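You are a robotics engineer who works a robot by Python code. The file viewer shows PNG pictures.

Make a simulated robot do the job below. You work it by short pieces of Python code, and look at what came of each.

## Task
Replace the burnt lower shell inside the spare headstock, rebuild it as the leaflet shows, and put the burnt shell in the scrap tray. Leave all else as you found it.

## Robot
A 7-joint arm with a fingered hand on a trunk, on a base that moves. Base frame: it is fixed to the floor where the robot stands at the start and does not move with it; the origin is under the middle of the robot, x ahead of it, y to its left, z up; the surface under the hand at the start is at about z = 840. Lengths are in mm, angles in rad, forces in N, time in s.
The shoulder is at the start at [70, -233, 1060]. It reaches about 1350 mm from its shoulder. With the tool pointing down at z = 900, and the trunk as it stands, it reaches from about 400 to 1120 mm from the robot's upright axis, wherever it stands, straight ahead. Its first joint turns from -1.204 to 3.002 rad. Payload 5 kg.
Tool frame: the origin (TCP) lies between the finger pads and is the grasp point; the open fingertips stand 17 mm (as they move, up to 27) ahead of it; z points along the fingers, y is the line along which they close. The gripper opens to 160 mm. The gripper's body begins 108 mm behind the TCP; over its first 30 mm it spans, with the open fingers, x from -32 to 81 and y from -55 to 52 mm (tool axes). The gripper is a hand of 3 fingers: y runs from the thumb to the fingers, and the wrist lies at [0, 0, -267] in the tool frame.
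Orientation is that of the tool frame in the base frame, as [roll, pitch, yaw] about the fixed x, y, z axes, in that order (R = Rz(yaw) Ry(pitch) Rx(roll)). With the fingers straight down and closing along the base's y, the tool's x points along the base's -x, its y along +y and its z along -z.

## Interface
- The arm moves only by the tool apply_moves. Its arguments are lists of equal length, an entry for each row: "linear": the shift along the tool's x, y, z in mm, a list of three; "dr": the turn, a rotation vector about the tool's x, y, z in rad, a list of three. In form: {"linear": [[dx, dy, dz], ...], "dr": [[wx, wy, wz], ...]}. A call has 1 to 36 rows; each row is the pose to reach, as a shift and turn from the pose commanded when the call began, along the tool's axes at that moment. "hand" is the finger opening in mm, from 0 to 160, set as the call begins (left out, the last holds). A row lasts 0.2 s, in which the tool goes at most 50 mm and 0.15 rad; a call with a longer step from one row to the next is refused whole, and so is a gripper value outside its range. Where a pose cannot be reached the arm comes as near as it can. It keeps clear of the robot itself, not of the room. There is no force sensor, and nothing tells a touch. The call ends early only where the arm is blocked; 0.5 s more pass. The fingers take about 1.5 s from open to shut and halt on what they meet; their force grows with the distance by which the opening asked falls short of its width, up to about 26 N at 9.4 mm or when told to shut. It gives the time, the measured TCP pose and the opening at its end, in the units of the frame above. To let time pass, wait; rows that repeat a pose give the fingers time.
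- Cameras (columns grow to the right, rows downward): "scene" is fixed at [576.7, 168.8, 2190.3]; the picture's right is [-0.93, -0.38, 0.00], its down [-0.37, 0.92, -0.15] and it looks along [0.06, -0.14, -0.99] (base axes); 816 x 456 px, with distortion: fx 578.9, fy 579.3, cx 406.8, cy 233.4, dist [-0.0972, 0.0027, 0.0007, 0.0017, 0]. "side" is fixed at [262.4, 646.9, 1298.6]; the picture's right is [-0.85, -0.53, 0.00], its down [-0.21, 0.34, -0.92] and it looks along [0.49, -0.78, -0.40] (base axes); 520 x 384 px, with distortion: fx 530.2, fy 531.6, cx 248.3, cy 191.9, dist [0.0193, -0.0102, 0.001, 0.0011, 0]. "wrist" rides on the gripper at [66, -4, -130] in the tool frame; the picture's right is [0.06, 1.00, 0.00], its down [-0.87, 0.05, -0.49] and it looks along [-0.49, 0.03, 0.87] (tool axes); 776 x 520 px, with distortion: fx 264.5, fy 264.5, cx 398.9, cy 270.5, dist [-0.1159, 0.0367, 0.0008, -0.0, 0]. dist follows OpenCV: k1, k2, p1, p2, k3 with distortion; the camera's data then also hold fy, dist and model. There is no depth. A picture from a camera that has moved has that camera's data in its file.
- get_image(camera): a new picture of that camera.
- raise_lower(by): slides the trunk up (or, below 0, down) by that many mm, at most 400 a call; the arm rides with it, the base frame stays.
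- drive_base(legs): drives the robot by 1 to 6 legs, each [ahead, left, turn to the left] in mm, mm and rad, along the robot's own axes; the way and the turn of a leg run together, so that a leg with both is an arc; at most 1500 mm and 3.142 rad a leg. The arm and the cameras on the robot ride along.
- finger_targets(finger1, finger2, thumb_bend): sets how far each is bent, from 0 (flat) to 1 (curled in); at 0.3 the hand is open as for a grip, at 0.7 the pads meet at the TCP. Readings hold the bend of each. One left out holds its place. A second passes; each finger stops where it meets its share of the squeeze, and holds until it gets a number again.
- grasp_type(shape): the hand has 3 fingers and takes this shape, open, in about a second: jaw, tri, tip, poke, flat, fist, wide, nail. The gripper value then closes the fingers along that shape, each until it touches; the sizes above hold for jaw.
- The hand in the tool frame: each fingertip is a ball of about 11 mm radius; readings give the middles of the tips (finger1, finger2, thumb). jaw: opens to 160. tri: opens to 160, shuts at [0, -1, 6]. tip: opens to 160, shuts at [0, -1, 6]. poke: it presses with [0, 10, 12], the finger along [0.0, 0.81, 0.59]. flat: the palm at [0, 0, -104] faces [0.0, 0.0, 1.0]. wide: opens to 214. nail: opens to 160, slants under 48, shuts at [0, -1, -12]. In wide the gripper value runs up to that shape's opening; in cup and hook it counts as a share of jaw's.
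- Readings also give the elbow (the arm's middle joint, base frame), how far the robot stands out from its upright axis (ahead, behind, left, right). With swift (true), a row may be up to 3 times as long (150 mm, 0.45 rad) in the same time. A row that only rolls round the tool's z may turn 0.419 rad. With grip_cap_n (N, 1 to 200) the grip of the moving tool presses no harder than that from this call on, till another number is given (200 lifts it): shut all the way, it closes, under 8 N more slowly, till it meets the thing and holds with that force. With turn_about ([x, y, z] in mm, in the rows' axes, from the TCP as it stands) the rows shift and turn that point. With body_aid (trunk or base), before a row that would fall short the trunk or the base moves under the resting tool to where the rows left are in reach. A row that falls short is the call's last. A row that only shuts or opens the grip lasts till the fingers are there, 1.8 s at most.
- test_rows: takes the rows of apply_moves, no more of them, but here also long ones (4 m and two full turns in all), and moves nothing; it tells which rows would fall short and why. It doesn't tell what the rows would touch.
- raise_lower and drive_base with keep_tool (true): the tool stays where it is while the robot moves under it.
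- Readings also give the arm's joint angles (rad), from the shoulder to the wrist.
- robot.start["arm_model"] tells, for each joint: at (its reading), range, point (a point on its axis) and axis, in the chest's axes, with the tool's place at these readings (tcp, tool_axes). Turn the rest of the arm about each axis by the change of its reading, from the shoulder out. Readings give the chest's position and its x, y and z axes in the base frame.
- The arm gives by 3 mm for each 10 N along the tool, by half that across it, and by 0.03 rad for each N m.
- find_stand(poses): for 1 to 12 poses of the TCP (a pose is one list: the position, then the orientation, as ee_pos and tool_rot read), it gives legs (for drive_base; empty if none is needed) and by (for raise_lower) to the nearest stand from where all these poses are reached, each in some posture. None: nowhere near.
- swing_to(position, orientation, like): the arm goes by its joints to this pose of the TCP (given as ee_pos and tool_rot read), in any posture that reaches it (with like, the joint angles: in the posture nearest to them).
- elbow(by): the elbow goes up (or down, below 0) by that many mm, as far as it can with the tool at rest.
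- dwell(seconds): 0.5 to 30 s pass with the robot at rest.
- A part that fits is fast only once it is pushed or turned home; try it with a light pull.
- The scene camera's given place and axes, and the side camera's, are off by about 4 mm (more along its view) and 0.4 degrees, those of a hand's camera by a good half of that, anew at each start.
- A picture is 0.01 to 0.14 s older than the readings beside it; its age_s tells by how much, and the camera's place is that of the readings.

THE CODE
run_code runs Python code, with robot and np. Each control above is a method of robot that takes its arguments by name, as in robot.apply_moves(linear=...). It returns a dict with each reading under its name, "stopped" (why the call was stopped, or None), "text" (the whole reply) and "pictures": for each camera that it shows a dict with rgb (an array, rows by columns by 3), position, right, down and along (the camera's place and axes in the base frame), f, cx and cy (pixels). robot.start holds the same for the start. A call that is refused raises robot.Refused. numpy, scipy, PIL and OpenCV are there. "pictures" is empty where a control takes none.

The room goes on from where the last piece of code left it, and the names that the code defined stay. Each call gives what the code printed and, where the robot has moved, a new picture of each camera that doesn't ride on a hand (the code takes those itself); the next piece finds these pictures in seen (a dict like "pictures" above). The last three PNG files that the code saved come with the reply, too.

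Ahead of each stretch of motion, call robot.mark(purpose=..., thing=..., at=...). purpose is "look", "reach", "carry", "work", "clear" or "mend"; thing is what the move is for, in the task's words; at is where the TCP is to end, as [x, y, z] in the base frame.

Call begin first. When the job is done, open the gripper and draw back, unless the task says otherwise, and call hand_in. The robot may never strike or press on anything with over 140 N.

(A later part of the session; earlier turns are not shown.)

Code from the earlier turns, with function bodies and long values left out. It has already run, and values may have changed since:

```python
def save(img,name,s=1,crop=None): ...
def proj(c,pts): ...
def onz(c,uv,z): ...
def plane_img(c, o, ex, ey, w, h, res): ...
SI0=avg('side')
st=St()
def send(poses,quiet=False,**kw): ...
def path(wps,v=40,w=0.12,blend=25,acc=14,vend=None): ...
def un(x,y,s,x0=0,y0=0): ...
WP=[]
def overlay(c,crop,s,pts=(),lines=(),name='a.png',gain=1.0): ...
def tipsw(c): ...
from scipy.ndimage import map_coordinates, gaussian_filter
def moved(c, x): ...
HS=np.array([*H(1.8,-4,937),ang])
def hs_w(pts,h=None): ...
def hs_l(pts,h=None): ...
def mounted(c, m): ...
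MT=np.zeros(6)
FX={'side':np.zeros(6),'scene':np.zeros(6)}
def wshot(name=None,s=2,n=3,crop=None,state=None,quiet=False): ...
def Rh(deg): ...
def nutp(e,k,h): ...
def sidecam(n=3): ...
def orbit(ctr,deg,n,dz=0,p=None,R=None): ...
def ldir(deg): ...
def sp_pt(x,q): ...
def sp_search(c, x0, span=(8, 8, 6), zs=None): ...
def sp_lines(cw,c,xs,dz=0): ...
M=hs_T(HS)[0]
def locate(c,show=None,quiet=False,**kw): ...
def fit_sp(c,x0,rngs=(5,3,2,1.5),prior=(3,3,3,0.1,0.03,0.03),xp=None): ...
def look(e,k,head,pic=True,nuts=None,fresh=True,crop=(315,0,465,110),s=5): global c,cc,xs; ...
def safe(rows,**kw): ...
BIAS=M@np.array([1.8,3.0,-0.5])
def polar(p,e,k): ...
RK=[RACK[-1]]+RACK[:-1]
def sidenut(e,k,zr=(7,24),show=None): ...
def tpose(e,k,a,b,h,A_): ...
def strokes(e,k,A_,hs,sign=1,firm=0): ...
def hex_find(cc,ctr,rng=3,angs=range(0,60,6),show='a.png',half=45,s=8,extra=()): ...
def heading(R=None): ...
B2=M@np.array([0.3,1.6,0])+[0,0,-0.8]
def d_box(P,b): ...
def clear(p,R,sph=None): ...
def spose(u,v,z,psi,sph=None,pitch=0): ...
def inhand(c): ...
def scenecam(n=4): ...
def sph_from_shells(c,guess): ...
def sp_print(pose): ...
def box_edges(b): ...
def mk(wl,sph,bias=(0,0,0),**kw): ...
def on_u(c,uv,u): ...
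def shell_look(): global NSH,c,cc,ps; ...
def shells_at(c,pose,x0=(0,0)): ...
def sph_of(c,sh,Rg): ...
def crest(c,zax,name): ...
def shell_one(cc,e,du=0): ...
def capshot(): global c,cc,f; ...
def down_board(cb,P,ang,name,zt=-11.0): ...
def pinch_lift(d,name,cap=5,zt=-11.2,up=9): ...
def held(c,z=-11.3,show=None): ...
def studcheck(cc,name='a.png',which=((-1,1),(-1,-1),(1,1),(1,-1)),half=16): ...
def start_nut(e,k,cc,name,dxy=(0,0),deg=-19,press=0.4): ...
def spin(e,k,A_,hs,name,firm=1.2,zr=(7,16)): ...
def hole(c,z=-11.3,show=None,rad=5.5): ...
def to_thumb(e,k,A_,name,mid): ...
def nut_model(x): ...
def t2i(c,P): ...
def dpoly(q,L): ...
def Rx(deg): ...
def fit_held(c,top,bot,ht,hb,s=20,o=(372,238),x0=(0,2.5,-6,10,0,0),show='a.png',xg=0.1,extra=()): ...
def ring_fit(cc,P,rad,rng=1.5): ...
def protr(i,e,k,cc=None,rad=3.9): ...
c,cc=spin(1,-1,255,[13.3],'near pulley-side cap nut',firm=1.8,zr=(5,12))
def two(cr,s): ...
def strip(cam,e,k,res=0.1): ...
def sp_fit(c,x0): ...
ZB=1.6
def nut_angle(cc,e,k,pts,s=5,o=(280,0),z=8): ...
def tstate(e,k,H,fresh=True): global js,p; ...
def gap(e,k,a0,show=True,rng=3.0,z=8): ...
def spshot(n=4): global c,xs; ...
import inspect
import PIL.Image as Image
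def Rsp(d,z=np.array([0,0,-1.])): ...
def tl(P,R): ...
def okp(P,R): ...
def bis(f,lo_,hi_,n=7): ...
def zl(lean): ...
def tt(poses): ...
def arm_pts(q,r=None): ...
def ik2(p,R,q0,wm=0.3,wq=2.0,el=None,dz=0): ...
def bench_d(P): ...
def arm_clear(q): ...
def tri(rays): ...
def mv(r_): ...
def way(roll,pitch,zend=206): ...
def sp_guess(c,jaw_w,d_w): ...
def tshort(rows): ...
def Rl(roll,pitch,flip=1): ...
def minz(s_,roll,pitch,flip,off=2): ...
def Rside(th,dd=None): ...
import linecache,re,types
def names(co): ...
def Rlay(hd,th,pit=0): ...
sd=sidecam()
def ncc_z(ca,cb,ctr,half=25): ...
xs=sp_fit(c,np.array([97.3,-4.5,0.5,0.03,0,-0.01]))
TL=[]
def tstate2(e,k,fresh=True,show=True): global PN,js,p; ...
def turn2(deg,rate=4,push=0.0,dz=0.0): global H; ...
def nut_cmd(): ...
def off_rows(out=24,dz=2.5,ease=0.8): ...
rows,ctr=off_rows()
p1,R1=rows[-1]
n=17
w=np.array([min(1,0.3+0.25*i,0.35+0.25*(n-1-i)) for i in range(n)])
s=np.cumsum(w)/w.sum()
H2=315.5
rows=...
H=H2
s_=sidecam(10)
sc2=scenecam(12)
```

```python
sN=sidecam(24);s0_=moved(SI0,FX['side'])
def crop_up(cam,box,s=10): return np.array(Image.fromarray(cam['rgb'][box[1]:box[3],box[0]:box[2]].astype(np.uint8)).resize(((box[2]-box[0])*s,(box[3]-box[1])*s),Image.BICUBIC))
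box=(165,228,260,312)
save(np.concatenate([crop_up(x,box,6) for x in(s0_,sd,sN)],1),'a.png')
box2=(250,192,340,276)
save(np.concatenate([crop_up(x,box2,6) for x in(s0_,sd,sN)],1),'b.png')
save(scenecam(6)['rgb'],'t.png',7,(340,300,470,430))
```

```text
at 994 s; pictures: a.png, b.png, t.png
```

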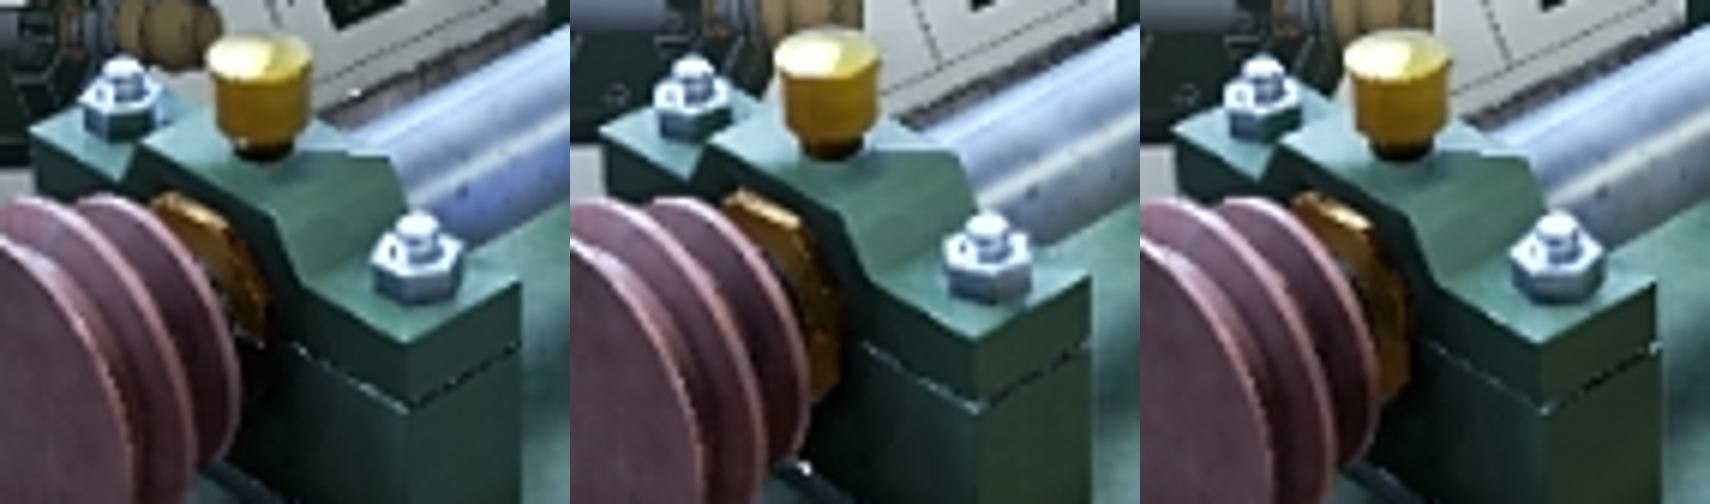

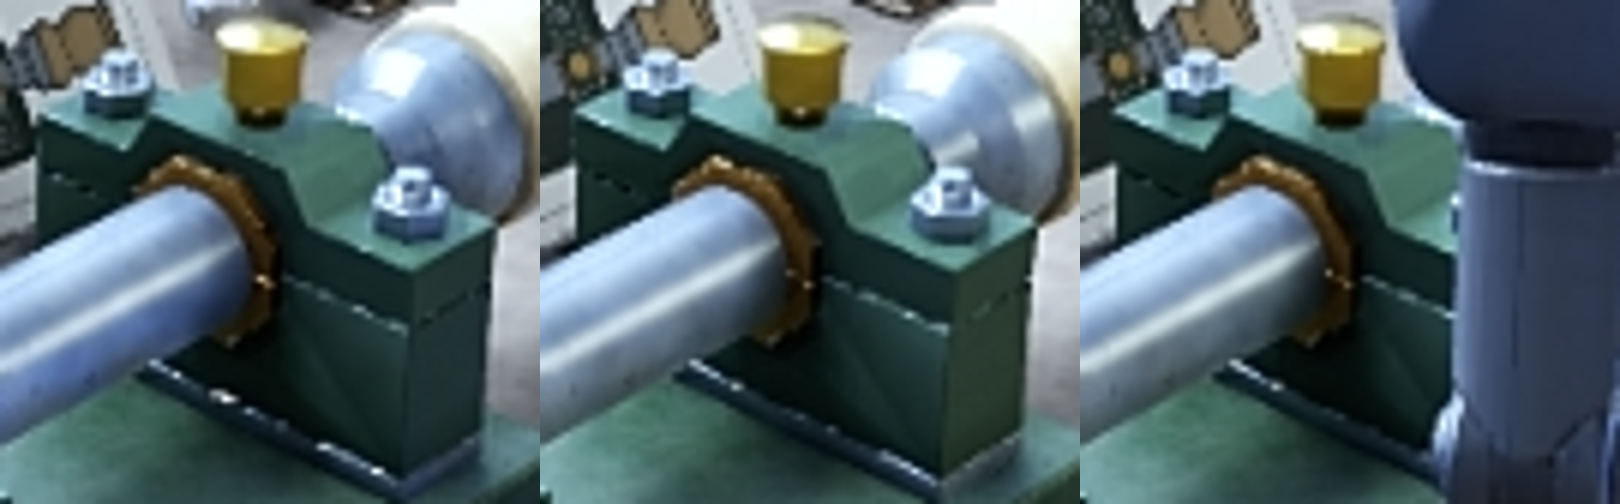

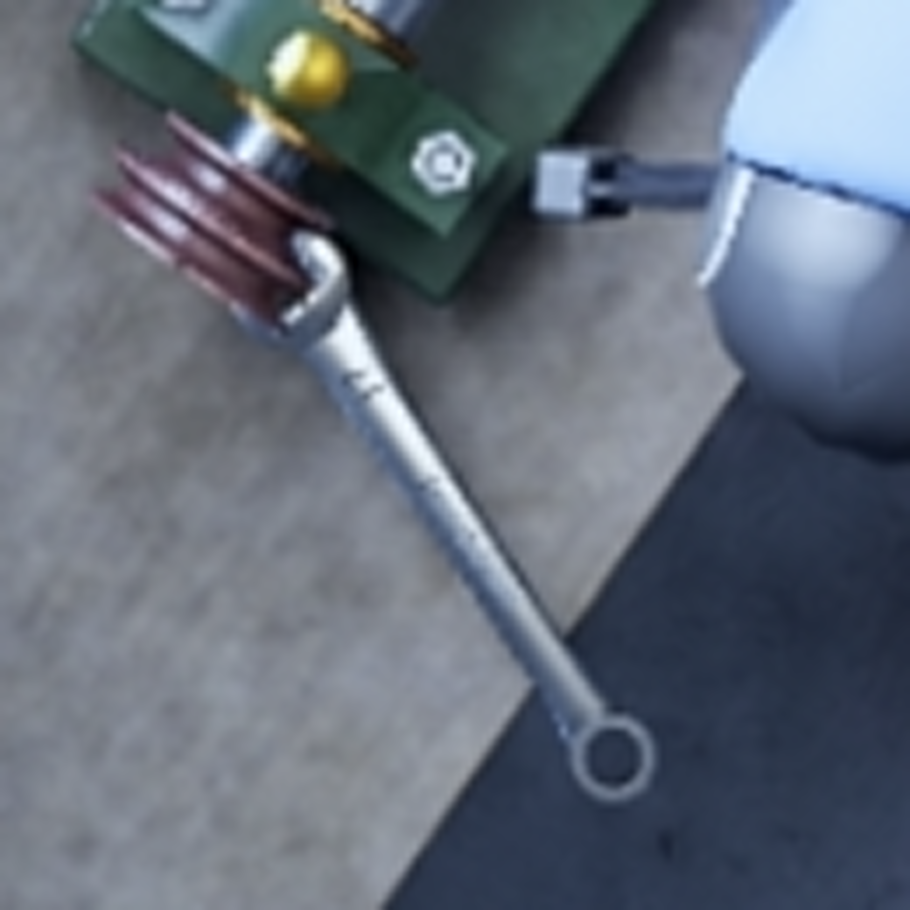

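```python
print(len(WP))
ids=[317,318,319,321,322,324,325,327]
for i in ids: print(i,WP[i]['tips'])
save(np.concatenate([WP[i]['rgb'][215:400,360:440] for i in ids],1),'a.png',3)
ids2=[36,42,47,52,57,288,292,297]
for i in ids2: print(i,WP[i]['tips'])
save(np.concatenate([WP[i]['rgb'][215:400,360:440] for i in ids2],1),'b.png',3)
```

```text
329
317 [[15.4, 15.6, -12.5], [-14.6, 12.8, -12.1], [0.1, -18.7, -13.2]]
318 [[15.4, 13.6, -10.8], [-15.5, 12.8, -10.8], [1.0, -19.3, -12.2]]
319 [[15.4, 13.6, -10.8], [-15.5, 12.8, -10.8], [0.2, -17.6, -11.5]]
321 [[14.3, 13.8, -10.4], [-14.8, 13.7, -9.6], [0.1, -18.1, -12.1]]
322 [[14.3, 13.8, -10.4], [-14.8, 13.7, -9.6], [0.1, -18.1, -12.1]]
324 [[14.3, 13.8, -10.4], [-14.8, 13.7, -9.6], [0.1, -18.1, -12.1]]
325 [[14.3, 13.8, -10.4], [-14.8, 13.7, -9.6], [0.1, -18.1, -12.1]]
327 [[14.3, 13.8, -10.4], [-15.5, 13.4, -11.6], [0.1, -18.1, -12.1]]
36 [[15.3, 13.7, -10.8], [-15.2, 14.0, -10.8], [-0.2, -17.3, -12.6]]
42 [[14.4, 13.9, -11.0], [-14.5, 14.3, -10.9], [-0.2, -17.3, -12.6]]
47 [[15.3, 13.8, -10.3], [-14.5, 14.3, -10.9], [-0.2, -17.3, -12.6]]
52 [[15.3, 13.8, -10.3], [-15.1, 13.5, -10.6], [-0.6, -17.3, -12.5]]
57 [[15.1, 79.8, 6.9], [-15.2, 80.5, 6.9], [0.1, -78.4, 5.9]]
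288 [[16.0, 13.7, -10.9], [-14.4, 13.0, -10.7], [0.0, -18.6, -12.0]]
292 [[15.7, 14.1, -10.3], [-15.1, 13.5, -10.4], [0.0, -18.1, -11.6]]
297 [[14.8, 16.0, -10.6], [-14.5, 15.4, -11.2], [0.0, -17.4, -12.5]]
at 994 s; pictures: a.png, b.png
```

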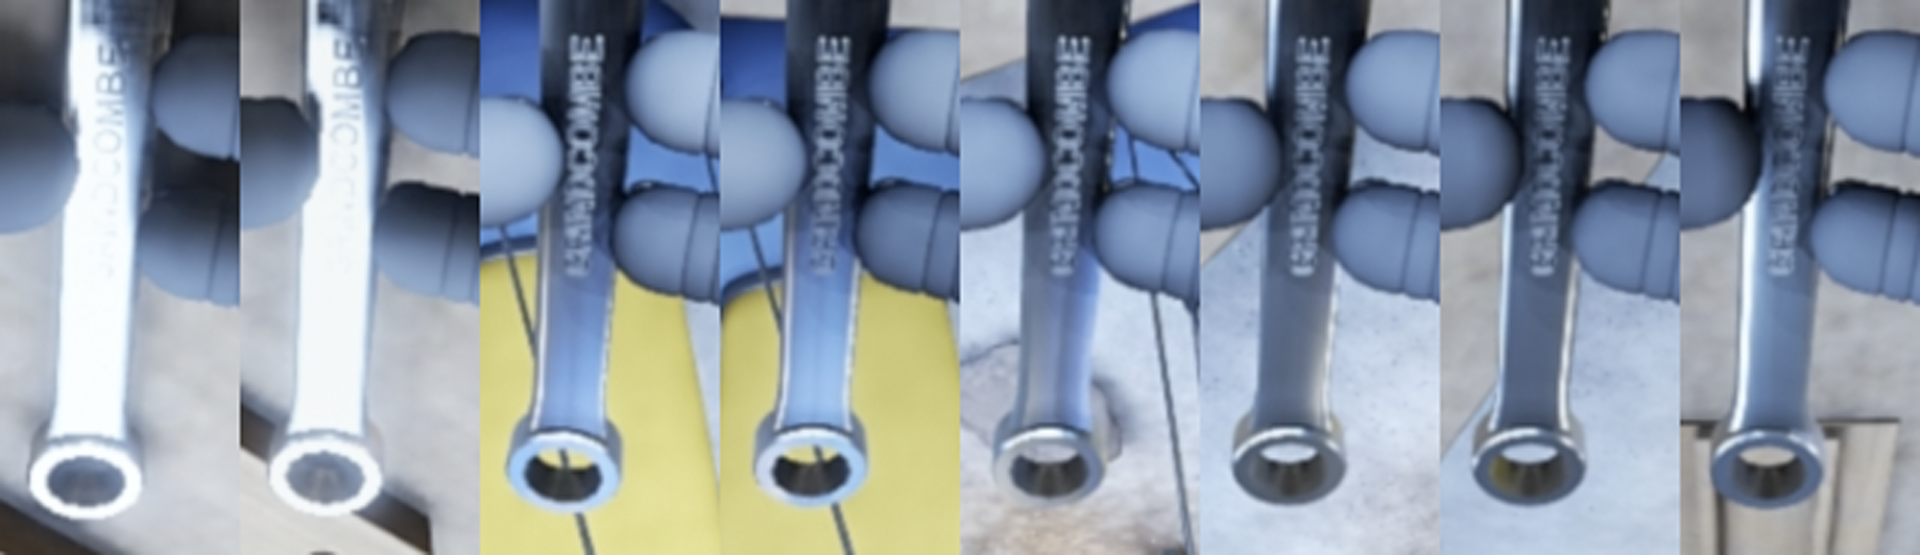

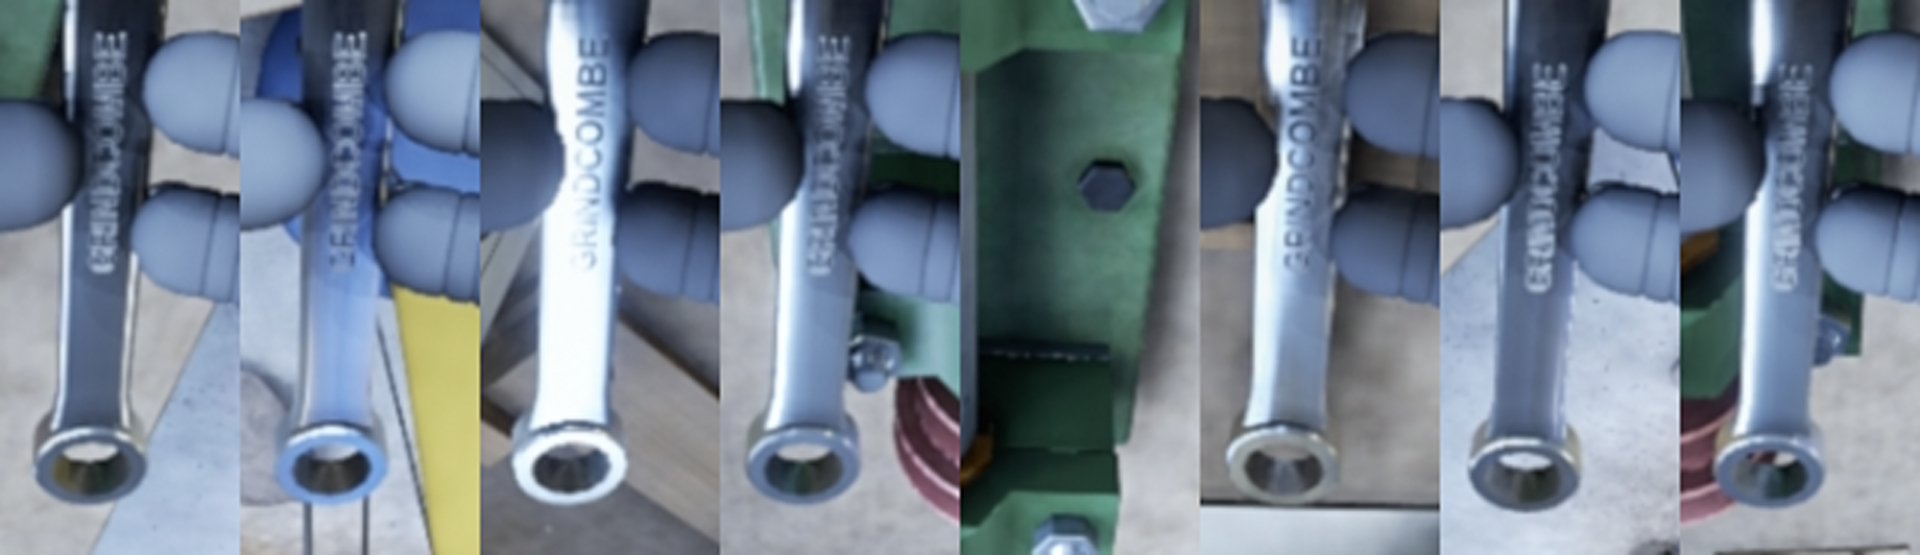

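```python
from scipy.optimize import minimize
def gray(cam): return gaussian_filter(cam['rgb'].astype(float).mean(2),0.4)
def edge_pos(cam,P0,P1,dz=4.0,n=25):
    "height offset (mm) of the strongest edge near the segment P0-P1 (local coords)"
    P=np.linspace(hs_w(P0),hs_w(P1),n);zs=np.arange(-dz,dz+.01,0.1);g=cam['rgb'].astype(float)
    prof=[]
    for z in zs:
        uv=proj(cam,P+[0,0,z]);prof.append([map_coordinates(g[...,j],[uv[:,1],uv[:,0]],order=3).mean() for j in range(3)])
    prof=np.array(prof);dg=np.linalg.norm(np.gradient(prof,axis=0),axis=1);i=dg.argmax();w=np.clip(dg-0.5*dg[i],0,None)*(np.abs(zs-zs[i])<1.5)
    return (w*zs).sum()/w.sum()
E_={'P near end':([72,-62,0],[98,-62,0]),'P near side':([101.8,-58,0],[101.8,-36,0]),'P hump':([101.8,-12,13],[101.8,18,13]),'P far side':([101.8,36,0],[101.8,58,0]),
    'C near end':([-98,-62,0],[-72,-62,0]),'C near side':([-68,-58,0],[-68,-36,0]),'C hump':([-68,-12,13],[-68,18,13]),'C far side':([-68,36,0],[-68,58,0]),'plate':([122,-60,-66],[122,0,-66])}
for k_,(p0,p1) in E_.items():
    v_=[edge_pos(x,p0,p1,2.5) for x in(s0_,sd,sN)];print('%-12s start %.2f  before %+.2f  now %+.2f'%(k_,v_[0],v_[1]-v_[0],v_[2]-v_[0]))
def nut_strip(cam,e,k):
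    o=np.array(cam['position']);ctr=nutp(e,k,0);d_=ctr-o;d_[2]=0;d_/=np.linalg.norm(d_);ex=np.cross(d_,[0,0,1.])
    return plane_img(cam,ctr-ex*12+[0,0,20],ex,[0,0,-1.],24,28,0.07)
ims=[np.concatenate([nut_strip(x,e,k) for e,k in((1,-1),(1,1),(-1,-1),(-1,1))],1) for x in(s0_,sd,sN)]
im=np.concatenate(ims,0).astype(np.uint8)
save(im,'a.png')
```

```text
P near end   start 0.36  before +1.16  now +0.35
P near side  start 0.15  before +0.60  now -0.99
P hump       start 0.35  before +0.28  now -0.12
P far side   start 0.07  before -0.01  now +0.58
C near end   start 0.38  before -0.32  now +1.27
C near side  start 0.03  before +0.37  now +0.11
C hump       start 0.10  before +0.13  now -0.05
C far side   start -0.14  before -0.16  now -0.21
plate        start -2.20  before +0.01  now +0.01
at 994 s; pictures: a.png
```

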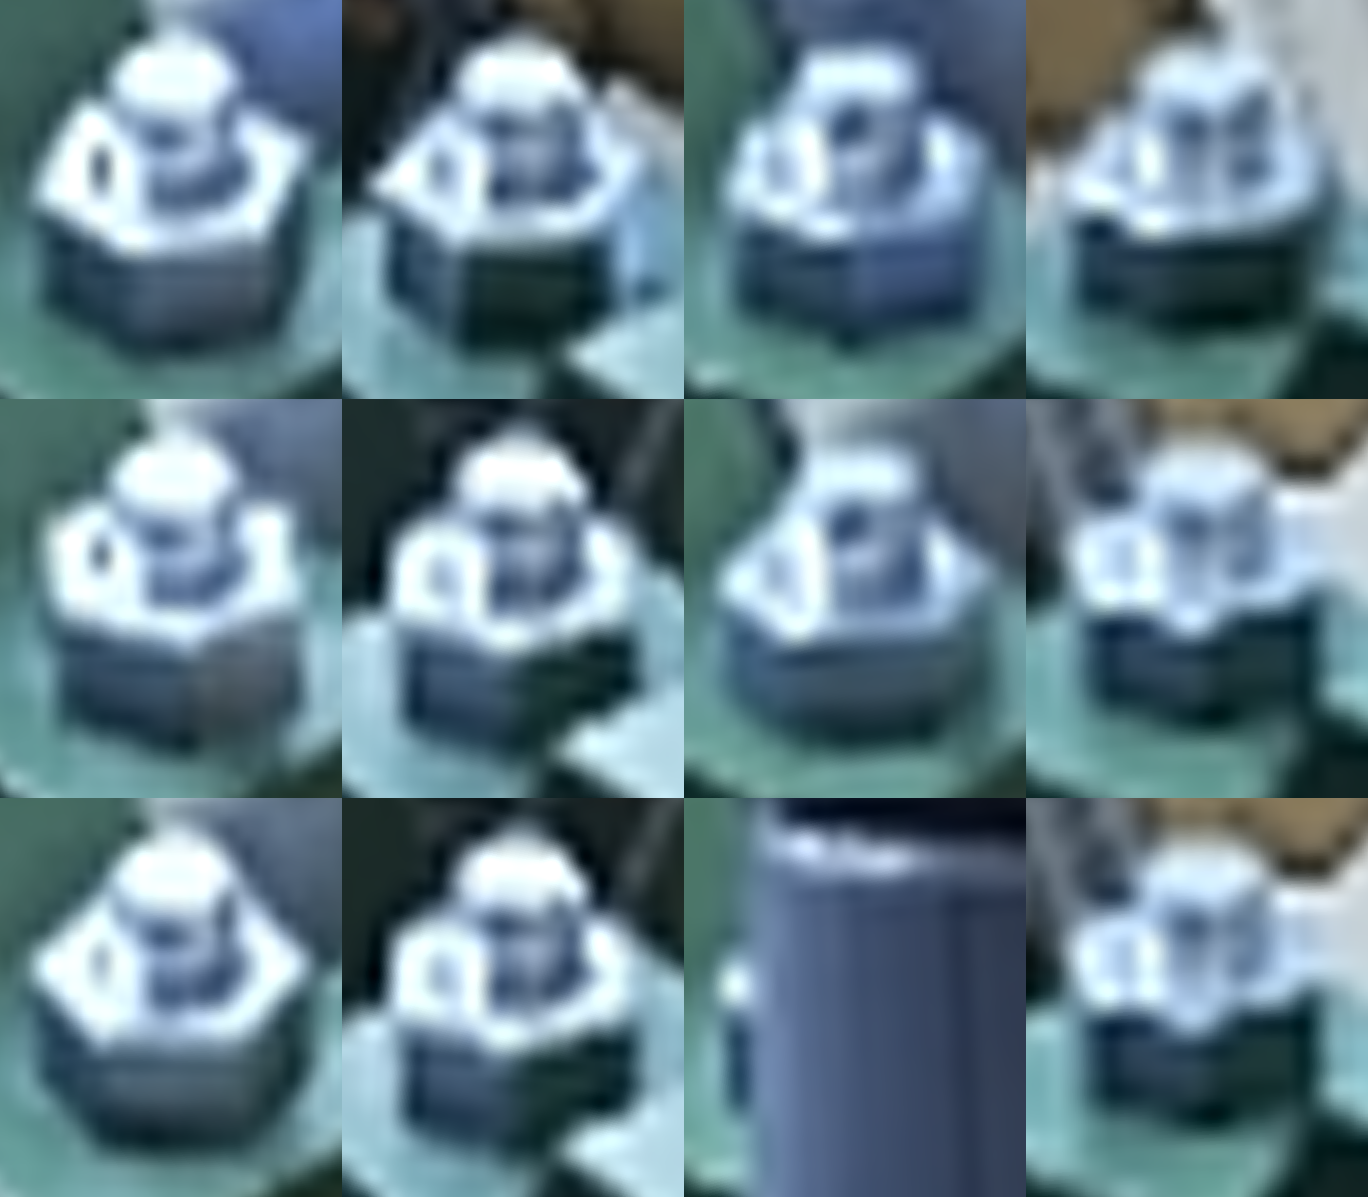

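```python
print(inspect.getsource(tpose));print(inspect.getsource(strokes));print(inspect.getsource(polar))
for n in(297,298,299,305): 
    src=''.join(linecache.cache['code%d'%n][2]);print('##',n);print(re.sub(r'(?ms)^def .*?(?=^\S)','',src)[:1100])
for i in(319,320,321,328):
    cc_=locate(mounted(WP[i],MT),quiet=True,nuts=());print(i,np.round(hs_l(cc_['tcp'])-hs_l(WP[i]['cmd'][0]),2))
print(B2)
```

```text
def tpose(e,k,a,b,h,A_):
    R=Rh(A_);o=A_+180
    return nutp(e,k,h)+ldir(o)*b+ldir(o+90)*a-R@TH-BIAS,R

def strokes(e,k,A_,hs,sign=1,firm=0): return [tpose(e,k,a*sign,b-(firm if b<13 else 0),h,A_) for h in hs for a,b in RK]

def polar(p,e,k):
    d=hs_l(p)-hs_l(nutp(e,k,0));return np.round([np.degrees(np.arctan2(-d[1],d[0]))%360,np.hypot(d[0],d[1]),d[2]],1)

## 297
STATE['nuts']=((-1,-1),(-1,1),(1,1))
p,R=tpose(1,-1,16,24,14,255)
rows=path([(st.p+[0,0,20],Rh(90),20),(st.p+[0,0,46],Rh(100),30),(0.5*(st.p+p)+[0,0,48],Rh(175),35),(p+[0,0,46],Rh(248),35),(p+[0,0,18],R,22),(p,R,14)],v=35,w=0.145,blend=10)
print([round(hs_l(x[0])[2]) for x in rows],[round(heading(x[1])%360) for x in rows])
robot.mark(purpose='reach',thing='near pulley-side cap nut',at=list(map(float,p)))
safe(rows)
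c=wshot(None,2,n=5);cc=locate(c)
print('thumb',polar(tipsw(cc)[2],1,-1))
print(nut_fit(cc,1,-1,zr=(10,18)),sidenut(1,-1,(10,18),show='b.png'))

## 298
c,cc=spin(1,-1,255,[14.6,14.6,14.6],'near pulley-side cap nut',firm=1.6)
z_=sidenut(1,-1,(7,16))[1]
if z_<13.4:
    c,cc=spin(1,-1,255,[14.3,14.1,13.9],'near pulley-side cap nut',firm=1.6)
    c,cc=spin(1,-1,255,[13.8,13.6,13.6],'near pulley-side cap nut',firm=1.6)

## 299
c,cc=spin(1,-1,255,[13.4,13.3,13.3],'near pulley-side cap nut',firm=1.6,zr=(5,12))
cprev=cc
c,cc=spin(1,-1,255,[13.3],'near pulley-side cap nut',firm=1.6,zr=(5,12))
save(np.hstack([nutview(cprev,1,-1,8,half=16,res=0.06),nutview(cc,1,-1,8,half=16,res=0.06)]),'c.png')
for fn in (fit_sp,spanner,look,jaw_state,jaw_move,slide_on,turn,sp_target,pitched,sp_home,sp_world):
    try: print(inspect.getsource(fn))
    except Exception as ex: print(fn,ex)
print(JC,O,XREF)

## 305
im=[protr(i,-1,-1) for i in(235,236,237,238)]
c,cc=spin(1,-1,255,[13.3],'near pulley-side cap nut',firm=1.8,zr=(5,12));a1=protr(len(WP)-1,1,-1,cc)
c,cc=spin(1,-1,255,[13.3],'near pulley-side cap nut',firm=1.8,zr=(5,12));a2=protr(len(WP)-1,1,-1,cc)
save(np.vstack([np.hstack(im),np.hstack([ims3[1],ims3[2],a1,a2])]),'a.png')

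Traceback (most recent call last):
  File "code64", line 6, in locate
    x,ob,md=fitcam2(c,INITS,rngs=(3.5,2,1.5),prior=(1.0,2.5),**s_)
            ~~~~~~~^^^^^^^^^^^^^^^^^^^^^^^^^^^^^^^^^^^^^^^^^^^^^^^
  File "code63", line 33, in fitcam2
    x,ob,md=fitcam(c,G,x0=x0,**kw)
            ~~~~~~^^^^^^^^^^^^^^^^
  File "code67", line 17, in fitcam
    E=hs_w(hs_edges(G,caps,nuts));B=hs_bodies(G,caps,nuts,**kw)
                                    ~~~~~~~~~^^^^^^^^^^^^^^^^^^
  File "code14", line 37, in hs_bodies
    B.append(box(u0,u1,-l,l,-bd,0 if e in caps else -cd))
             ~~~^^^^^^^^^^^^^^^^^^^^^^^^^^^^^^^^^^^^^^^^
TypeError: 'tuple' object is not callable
at 994 s; pictures: none, as the robot has not moved
```

```python
import ast
keys=sorted([k for k in linecache.cache if k.startswith('code') and k[4:].isdigit()],key=lambda s:int(s[4:]))
def assigned(src):
    try: t=ast.parse(src)
    except Exception: return set()
    s=set()
    class Vv(ast.NodeVisitor):
        def visit_FunctionDef(self,n): s.add(n.name)
        def visit_Lambda(self,n): pass
        def visit_ListComp(self,n): pass
        def visit_GeneratorExp(self,n): pass
        def visit_DictComp(self,n): pass
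        def visit_Name(self,n):
            if isinstance(n.ctx,ast.Store): s.add(n.id)
    Vv().visit(t);return s
first=min(int(k_[4:]) for k_ in keys if 'import inspect\nfor f in [send, path' in ''.join(linecache.cache[k_][2]))
new=set().union(*[assigned(''.join(linecache.cache[k_][2])) for k_ in keys if int(k_[4:])>=first])
import dis
def gl(co):
    s={i.argval for i in dis.get_instructions(co) if i.opname=='LOAD_GLOBAL'}
    for x in co.co_consts:
        if isinstance(x,types.CodeType): s|=gl(x)
    return s
cl={}
for k_,f in list(globals().items()):
    if isinstance(f,types.FunctionType) and f.__code__.co_filename.startswith('code') and int(f.__code__.co_filename[4:])<first:
        for u_ in gl(f.__code__)&new: cl.setdefault(u_,[]).append(k_)
print(first,cl)
for nm in cl:
    if nm in('c','cc','xs','js','p','H'): continue
    for k_ in keys:
        if int(k_[4:])<first and nm in assigned(''.join(linecache.cache[k_][2])):
            L_=[l.strip()[:140] for l in linecache.cache[k_][2] if re.search(r'(def %s\b|(^|;)%s\s*=[^=])'%(nm,nm),l)]
            if L_ and len(nm)>1: print(nm,k_,L_[:2])
```

```text
328 {'sc': ['S'], 'U': ['toH', 'hview'], 'off': ['tp'], 'H': ['hview'], 'box': ['hs_bodies', 'cap_model', 'lathe_bodies'], 's_': ['srt'], 'tri': ['L'], 'xs': ['look', 'gap', 'spshot'], 'c': ['look', 'spin_check', 'shell_look', 'capshot', 'gap', 'spshot'], 'TH': ['thumb', 'thumb_uv', 'hop_rows', 'pass2', 'tpose'], 'ps': ['shell_look'], 'f': ['capshot'], 'g': ['two'], 'js': ['tstate']}
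sc code2 ['def sc(x,y): return (180+(x+.5)/3-.5,30+(y+.5)/3-.5)']
sc code88 ["sc=avg('scene',6); save(sc['rgb'],'c.png',2)"]
sc code174 ["sc=moved(avg('scene',8),FX['scene'])"]
sc code326 ["sc=scenecam(8);save(sc['rgb'],'c.png',8,(410,240,520,365))"]
off code8 ['off=np.array([-10,250,300.])']
off code45 ['off=np.array([1.0,3.0,0.5])']
off code207 ["off=hs_l(cc['tcp'])-hs_l(st.p);print(off)"]
box code14 ['def box(u0,u1,v0,v1,z0,z1): return [(u,v,z) for u in(u0,u1) for v in(v0,v1) for z in(z0,z1)]']
s_ code16 ["s_=moved(seen['side'],FX['side'])"]
s_ code18 ['s_=sidecam()']
s_ code23 ["s_=sidecam();save(s_['rgb'],'b.png',10,(190,230,280,300))"]
s_ code24 ['s_=sidecam()']
s_ code26 ['s_=sidecam()']
s_ code27 ['s_=sidecam()']
s_ code31 ['s_=sidecam(5)']
s_ code34 ["s_=sidecam(6);sc_=moved(avg('scene',4),FX['scene'])"]
s_ code37 ["s_=sidecam(4);save(s_['rgb'],'b.png',10,(245,120,335,195))"]
s_ code39 ["s_=sidecam(4);save(s_['rgb'],'b.png',10,(245,120,335,195))"]
s_ code43 ["s_=sidecam(4);save(s_['rgb'],'b.png',9,(225,95,335,195))"]
s_ code45 ["s_=sidecam(4);save(s_['rgb'],'b.png',7,(225,115,335,195))"]
s_ code47 ["s_=sidecam(4);save(s_['rgb'],'b.png',7,(225,115,335,195))"]
s_ code48 ["s_=sidecam(4);save(s_['rgb'],'b.png',7,(225,115,335,195))"]
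s_ code55 ["s_=sidecam(4);save(s_['rgb'],'b.png',9,(245,115,335,195))"]
s_ code58 ["s_=sidecam(4);save(s_['rgb'],'b.png',6,(220,170,380,300))"]
s_ code61 ['s_=sidecam(4)']
s_ code67 ["s_=sidecam(6);save(s_['rgb'],'b.png',10,(280,190,360,250))"]
s_ code75 ["s_=sidecam(6);overlay(s_,(115,215,215,270),12,lines=sp_lines(cc,s_,xs,ZB)+hs_lines(s_),name='b.png')"]
s_ code79 ["s_=sidecam(6);overlay(s_,(200,180,300,235),12,lines=sp_lines(cc,s_,xs,ZB)+hs_lines(s_),name='b.png')"]
s_ code88 ["s_=sidecam(8); save(s_['rgb'],'b.png',3)"]
s_ code94 ['s_=sidecam(12)']
s_ code107 ['s_=sidecam(12);tw=tipsw(cc)']
s_ code121 ["s_=sidecam(8);save(s_['rgb'],'b.png',10,(280,185,360,245))"]
s_ code153 ["s_=sidecam(8);save((255*(s_['rgb']/255.)**0.6).astype(np.uint8),'b.png',7,(100,130,260,300))"]
s_ code312 ["s_=sidecam(4);save(s_['rgb'],'b.png',9,(270,145,370,215))"]
s_ code314 ["s_=sidecam(8);overlay(s_,(270,205,370,275),10,lines=sp_lines(cc,s_,xs,ZB),name='b.png')"]
s_ code316 ["s_=sidecam(8);overlay(s_,(280,205,360,265),12,lines=sp_lines(cc,s_,xs,ZB)[:2],name='b.png')"]
s_ code321 ["s_=sidecam(8);save(s_['rgb'],'b.png',8,(200,195,345,300))"]
s_ code322 ["s_=sidecam(8);save(s_['rgb'],'b.png',8,(190,195,335,300))"]
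tri code2 ['def tri(*obs):']
TH code26 ['TH=np.array([0,-77,5.])']
TH code85 ['TH=np.array([0,-82,4.5]);BIAS=M@np.array([1.0,1.8,0.3])']
TH code86 ['BIAS=M@np.array([1.8,3.0,-0.5]);TH=np.array([0,-82.5,4.7])']
ps code97 ['ps=pass2(-1,1,90,11.0,span=100,step=20,N=12,T=3)']
at 994 s; pictures: none, as the robot has not moved
```

```python
TH=np.array([0,-82.5,4.7])
def box(u0,u1,v0,v1,z0,z1): return [(u,v,z) for u in(u0,u1) for v in(v0,v1) for z in(z0,z1)]
print(M.T@BIAS,RK)
offs=[]
for i in(319,320,321,328):
    cc_=locate(mounted(WP[i],MT),quiet=True,nuts=());offs.append(hs_l(cc_['tcp'])-hs_l(WP[i]['cmd'][0]));print(i,np.round(offs[-1],2))
BIAS0=BIAS.copy();BIAS=M@np.mean(offs,0)
p_,R_=tpose(1,-1,16,24,14,255);print(hs_l(p_),heading(st.R))
rows=path([(st.p+[0,0,45]+(p_-st.p)*[.15,.15,0],Rh(220),25),(p_+[0,0,50],Rh(252),30),(p_+[0,0,18],R_,20),(p_,R_,12)],v=30,w=0.13,blend=12)
print([round(hs_l(x[0])[2]) for x in rows],tshort(rows))
```

```text
[ 1.8  3.  -0.5] [(-16, 24), (-14, 12), (-8.5, 11), (-2.5, 12), (3.5, 12), (9.5, 10.5), (16, 8), (22, 17), (12, 30), (-4, 31)]
319 [ 0.67 -1.3   2.35]
320 [ 1.08 -0.54  1.4 ]
321 [ 1.11 -1.78  1.2 ]
328 [ 1.91 -0.28  0.44]
[53.11  5.34 17.35] -150.27170986508435
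[22, 42, 57, 60, 62, 64, 66, 57, 39, 27, 17] ok
at 997 s; pictures: scene, side
```

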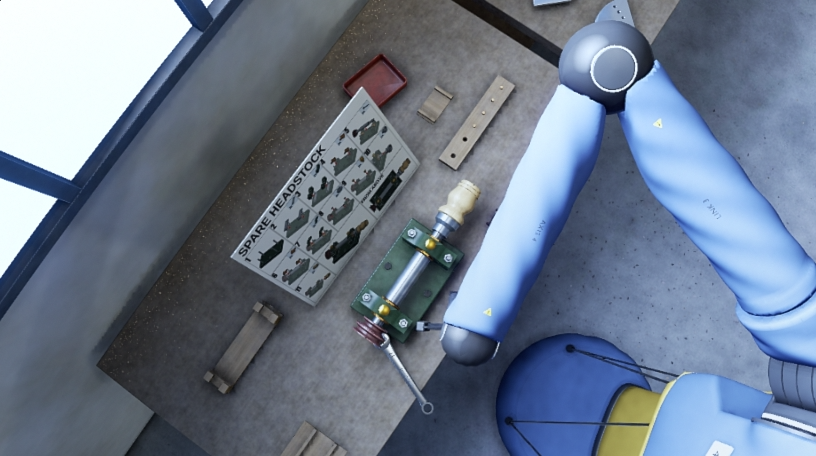

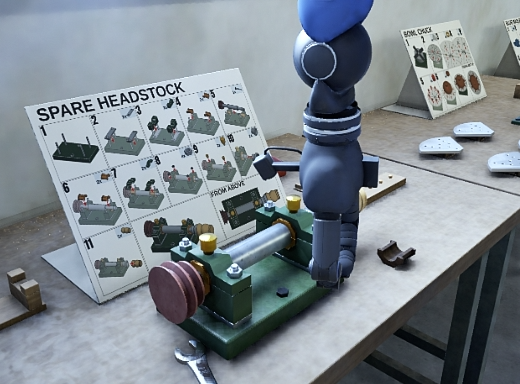

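```python
robot.mark(purpose='reach',thing='near pulley-side cap nut',at=list(map(float,p_)))
safe(rows,hand=140)
c=wshot(None,2,n=5);cc=locate(c,nuts=())
print('thumb now',hs_l(tipsw(cc)[2]),polar(tipsw(cc)[2],1,-1),'true-cmd',hs_l(cc['tcp'])-hs_l(st.p))
for i in range(276,287):
    if abs(heading(WP[i]['cmd'][1])%360-255)<2:
        cc_=locate(mounted(WP[i],MT),quiet=True,nuts=());print(i,hs_l(tipsw(cc_)[2]),'cmd',hs_l(WP[i]['cmd'][0]),'true-cmd',hs_l(cc_['tcp'])-hs_l(WP[i]['cmd'][0]))
P_,a_,s2=hex_find(cc,nutp(1,-1,8),rng=1,show='a.png');print(a_,s2)
c_thumb0=cc
```

```text
t 999.8 pos [619.3 140.4 953.9] H [ 56.37  -0.42 953.9 ] err [-1.59  2.4   1.5 ] rot err [ 1.5 -3.7 -5.6] open 139.2 stop None
   tips [[15.3, 81.6, 5.7], [-14.6, 81.1, 6.2], [0.8, -83.2, 5.5]] q [1.902, 0.454, -2.159, 1.871, -1.07, 0.154, -2.864]
pic 329 tcp local [53.88  2.93 19.31] off cmd [ 0.77 -2.41  1.95] rot [ 1.  -3.3 -6.7]
  fit: tcp shift [1.08 1.11 1.14] rot [ 0.56 -1.89  3.52] n 319 md 0.31
thumb now [ 77.53 -76.03  14.63] [104.7  29.   14.6] true-cmd [ 1.85 -1.3   3.09]
277 [ 75.62 -77.11  13.13] cmd [52.5   1.37 19.2 ] true-cmd [ 1.13  0.74 -1.32]
278 [ 75.62 -76.04  14.61] cmd [52.5   1.37 19.8 ] true-cmd [ 1.67  1.94 -0.18]
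279 [ 76.31 -77.09  14.43] cmd [52.5   1.37 19.1 ] true-cmd [2.27 0.88 0.28]
280 [ 74.44 -75.37  14.33] cmd [52.5   1.37 18.8 ] true-cmd [1.22 1.9  0.33]
281 [ 74.43 -76.68  13.05] cmd [52.5   1.37 18.5 ] true-cmd [ 0.71  1.99 -0.86]
282 [ 72.37 -74.3   12.36] cmd [52.5   1.37 18.5 ] true-cmd [-0.43  2.77 -1.1 ]
283 [ 72.8  -76.6   13.95] cmd [52.5   1.37 18.5 ] true-cmd [ 0.23  1.44 -0.39]
284 [ 73.43 -75.62  10.76] cmd [52.5   1.37 18.5 ] true-cmd [ 0.68  0.93 -0.9 ]
44.763614313910395 40.81805808358457
at 1000 s; pictures: scene, side, a.png
```

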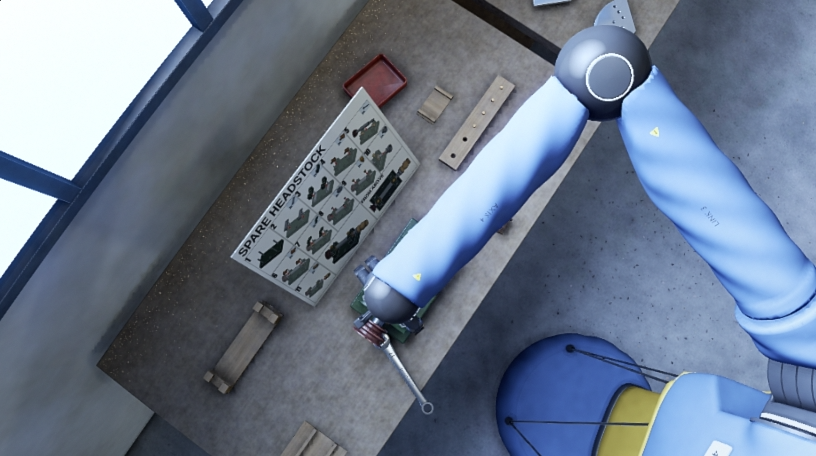

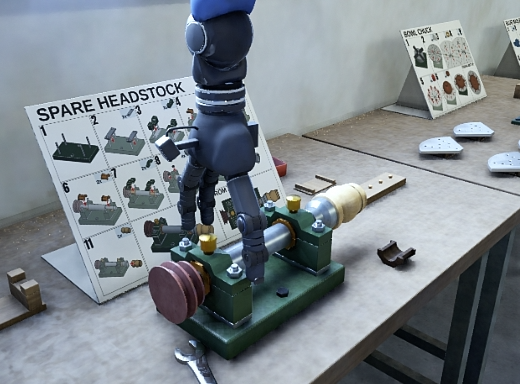

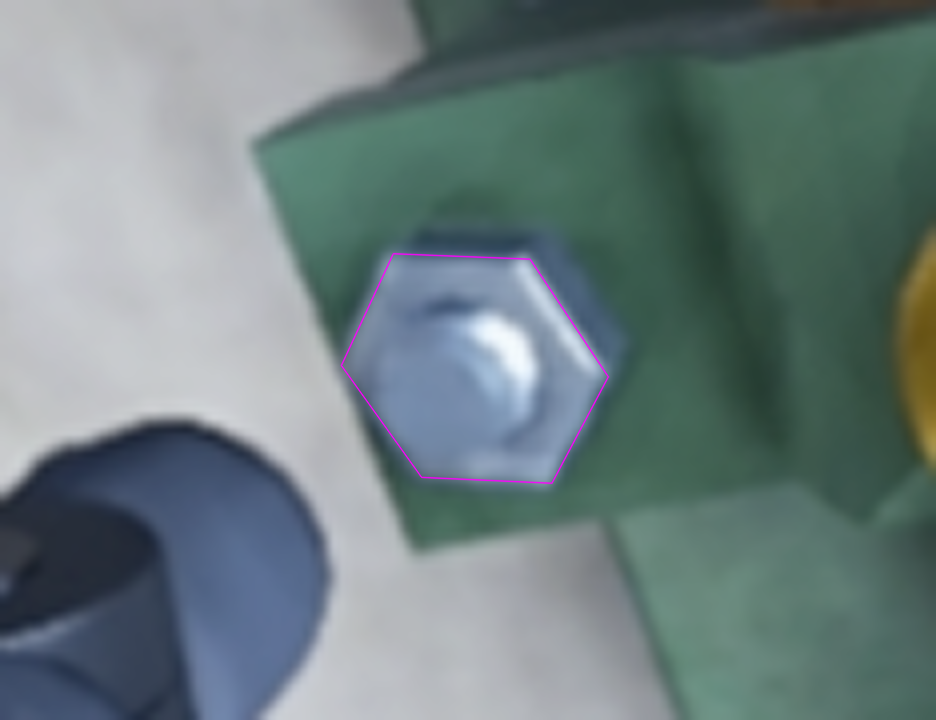

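```python
ims=[protr(i,1,-1) for i in(281,284)]+[protr(329,1,-1,cc)]
BIAS=BIAS+M@np.array([1.2,0,1.0])
c,cc=spin(1,-1,255,[13.3],'try the near pulley-side cap nut',firm=1.6,zr=(5,12))
ims.append(protr(len(WP)-1,1,-1,cc))
save(np.hstack(ims),'a.png')
```

```text
281 (1, -1) angle 33.8 protrusion 7.25 cross -0.06 tan 0.55 44 3.9
284 (1, -1) angle 13.4 protrusion 7.26 cross -0.25 tan 0.54 42 4.5
329 (1, -1) angle 44.8 protrusion 8.19 cross -0.35 tan 0.55 41 3.7
t 1002.3 thumb [111.2  28.   13.9] wrist (np.float64(45.0), np.float64(7.55), np.float64(41.1)) side (np.float64(43.6), np.float64(8.03), np.float64(63.3))
330 (1, -1) angle 44.7 protrusion 9.09 cross 0.88 tan 0.55 41 3.6
at 1002 s; pictures: scene, side, b.png, a.png
```

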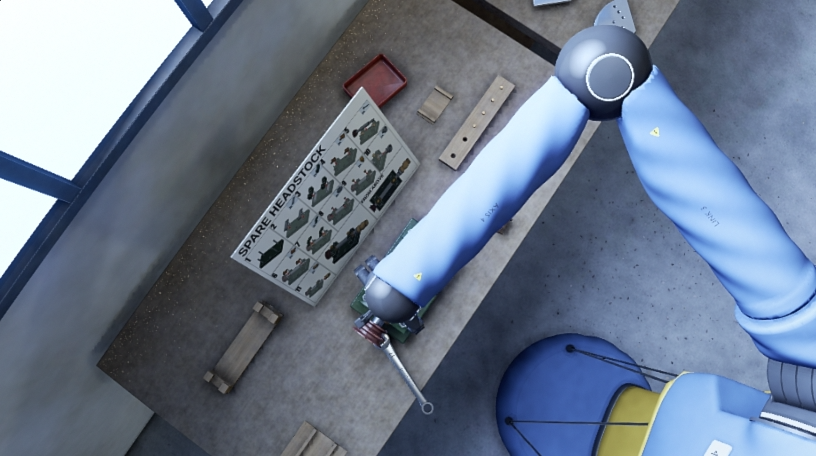

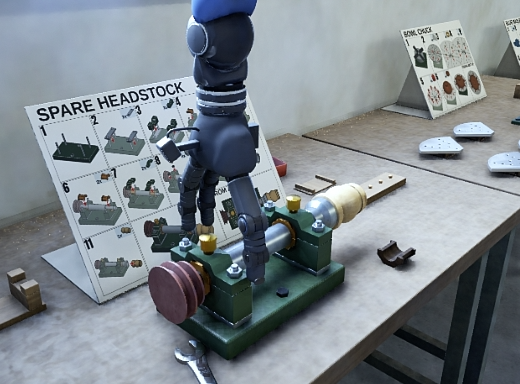

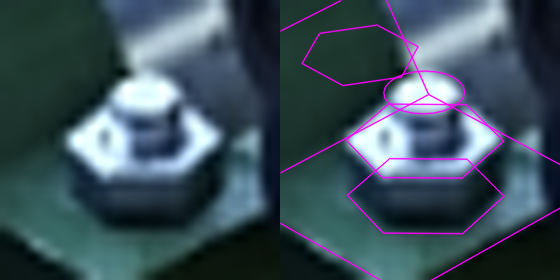

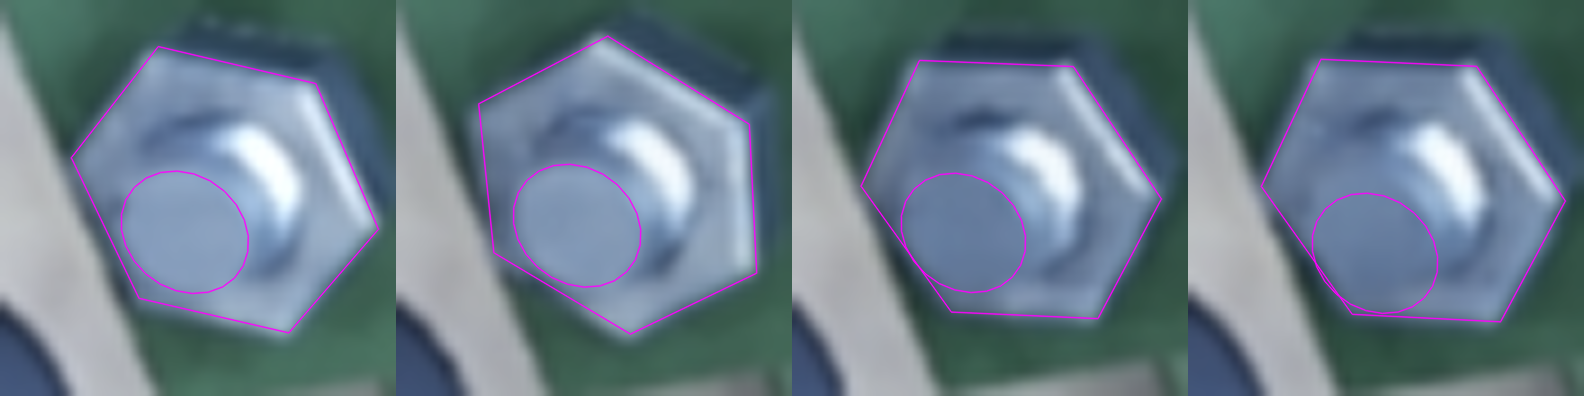

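```python
sc2=scenecam(10)
rw=onz(sc2,un(612,757,7,340,300),849);hd_=onz(sc2,un(325,340,7,340,300),847)
d=hd_-rw;d[2]=0;d/=np.linalg.norm(d);jw=rw+d*184;jw[2]=843.6
print(hs_l(rw),hs_l(jw));Rg=Rsp(d);print('A',heading(Rg))
PG=jw-Rg@np.array([98,-5,0]);PG[2]=843;print(hs_l(PG))
rows=path([(st.p+[0,0,50],Rh(250),25),(hs_w([140,-90,70]),Rh(195),32),(PG+[0,0,110],Rh(150),30),(PG+[0,0,70],Rg,25),(PG+[0,0,30],Rg,16)],v=32,w=0.14,blend=18)
print([(np.round(hs_l(x[0])).astype(int).tolist(),round(heading(x[1])%360)) for x in rows],tshort(rows))
```

```text
[ 211.52 -200.72  -86.05] [147.68 -28.15 -91.45]
A 159.69811268648468
[ 176.99 -121.8   -92.05]
[([52, 5, 28], 254), ([52, 5, 51], 251), ([57, 0, 65], 247), ([69, -13, 67], 239), ([82, -27, 67], 231), ([94, -41, 68], 224), ([107, -54, 68], 216), ([119, -68, 69], 208), ([132, -81, 70], 200), ([142, -92, 66], 192), ([149, -98, 58], 184), ([155, -103, 48], 176), ([162, -109, 39], 169), ([168, -114, 30], 161), ([175, -120, 21], 153), ([177, -122, 3], 154), ([177, -122, -20], 158), ([177, -122, -36], 160), ([177, -122, -51], 160), ([177, -122, -62], 160)] ok
at 1002 s; pictures: scene, side
```

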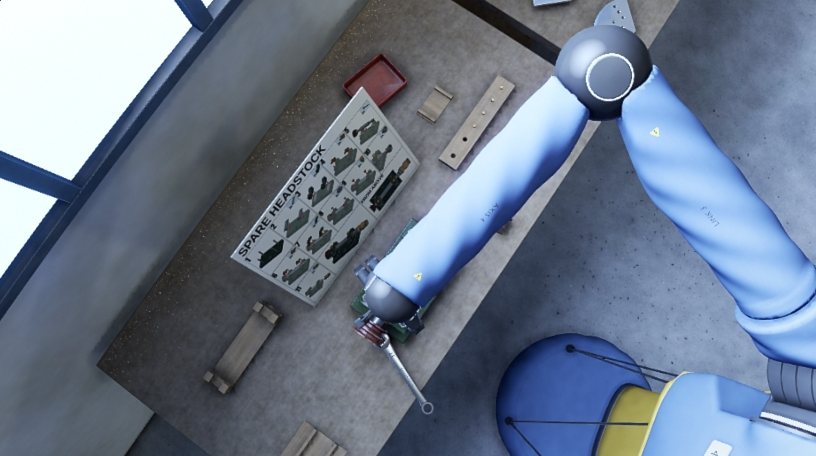

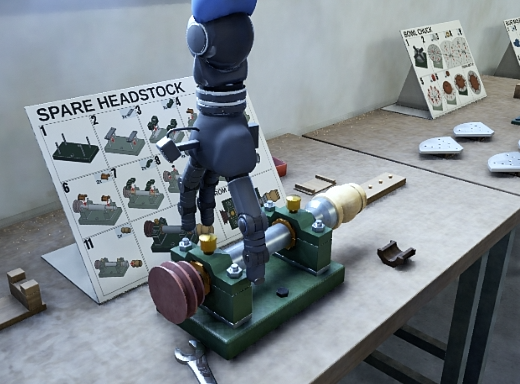

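```python
rows=path([(st.p+[0,0,50],Rh(250),25),(hs_w([140,-90,72]),Rh(190),32),(PG+[0,0,115],Rh(163),30),(PG+[0,0,70],Rg,25),(PG+[0,0,30],Rg,16)],v=32,w=0.14,blend=18)
robot.mark(purpose='mend',thing='spanner',at=list(PG))
r=send(rows[:3],quiet=True)
r=safe(rows[3:],hand=31,grip_cap_n=5)
c=wshot('w.png',n=5)
c['sm']=[gaussian_filter(c['rgb'][...,k_].astype(float),0.5) for k_ in range(3)]
x0=sp_guess(c,jw,d);print(x0[:3],np.degrees(x0[3:]))
x1=sp_search(c,x0,(8,8,2))
x_,uv,ln,md=fit_sp(c,x1,rngs=(2.5,2,1.5),prior=(3,3,1,0.01,0.01,0.04));print(x_[:3],np.degrees(x_[3:]),md,sp_pt(x_,[-480+x_[0],188,-82.7]))
overlay(c,(280,0,520,400),2,pts=[uv],lines=ln,name='sp.png')
```

```text
t 1007.0 pos [522.2 286.8 874. ] H [ 178.03 -127.15  874.  ] err [-1.12  0.5   1.  ] rot err [-3.2 -3.9  3.7] open 32.4 stop None
   tips [[15.2, 25.4, -12.3], [-14.9, 26.1, -11.6], [-0.2, -28.0, -13.2]] q [1.679, 0.262, -1.998, 1.916, -1.164, -0.04, -0.955]
pic 331 tcp local [ 178.52 -121.38  -60.52] off cmd [1.53 0.42 1.53] rot [-0.6 -0.9  2.1]
[98.11 -3.22 31.04] [-0.   -0.06  0.12]
[98.84 -3.73 32.97] [19.94  1.59 -0.49] 0.4191418889066659 [ 0.07 -1.75 36.6 ]
at 1007 s; pictures: scene, side, w.png, sp.png
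```

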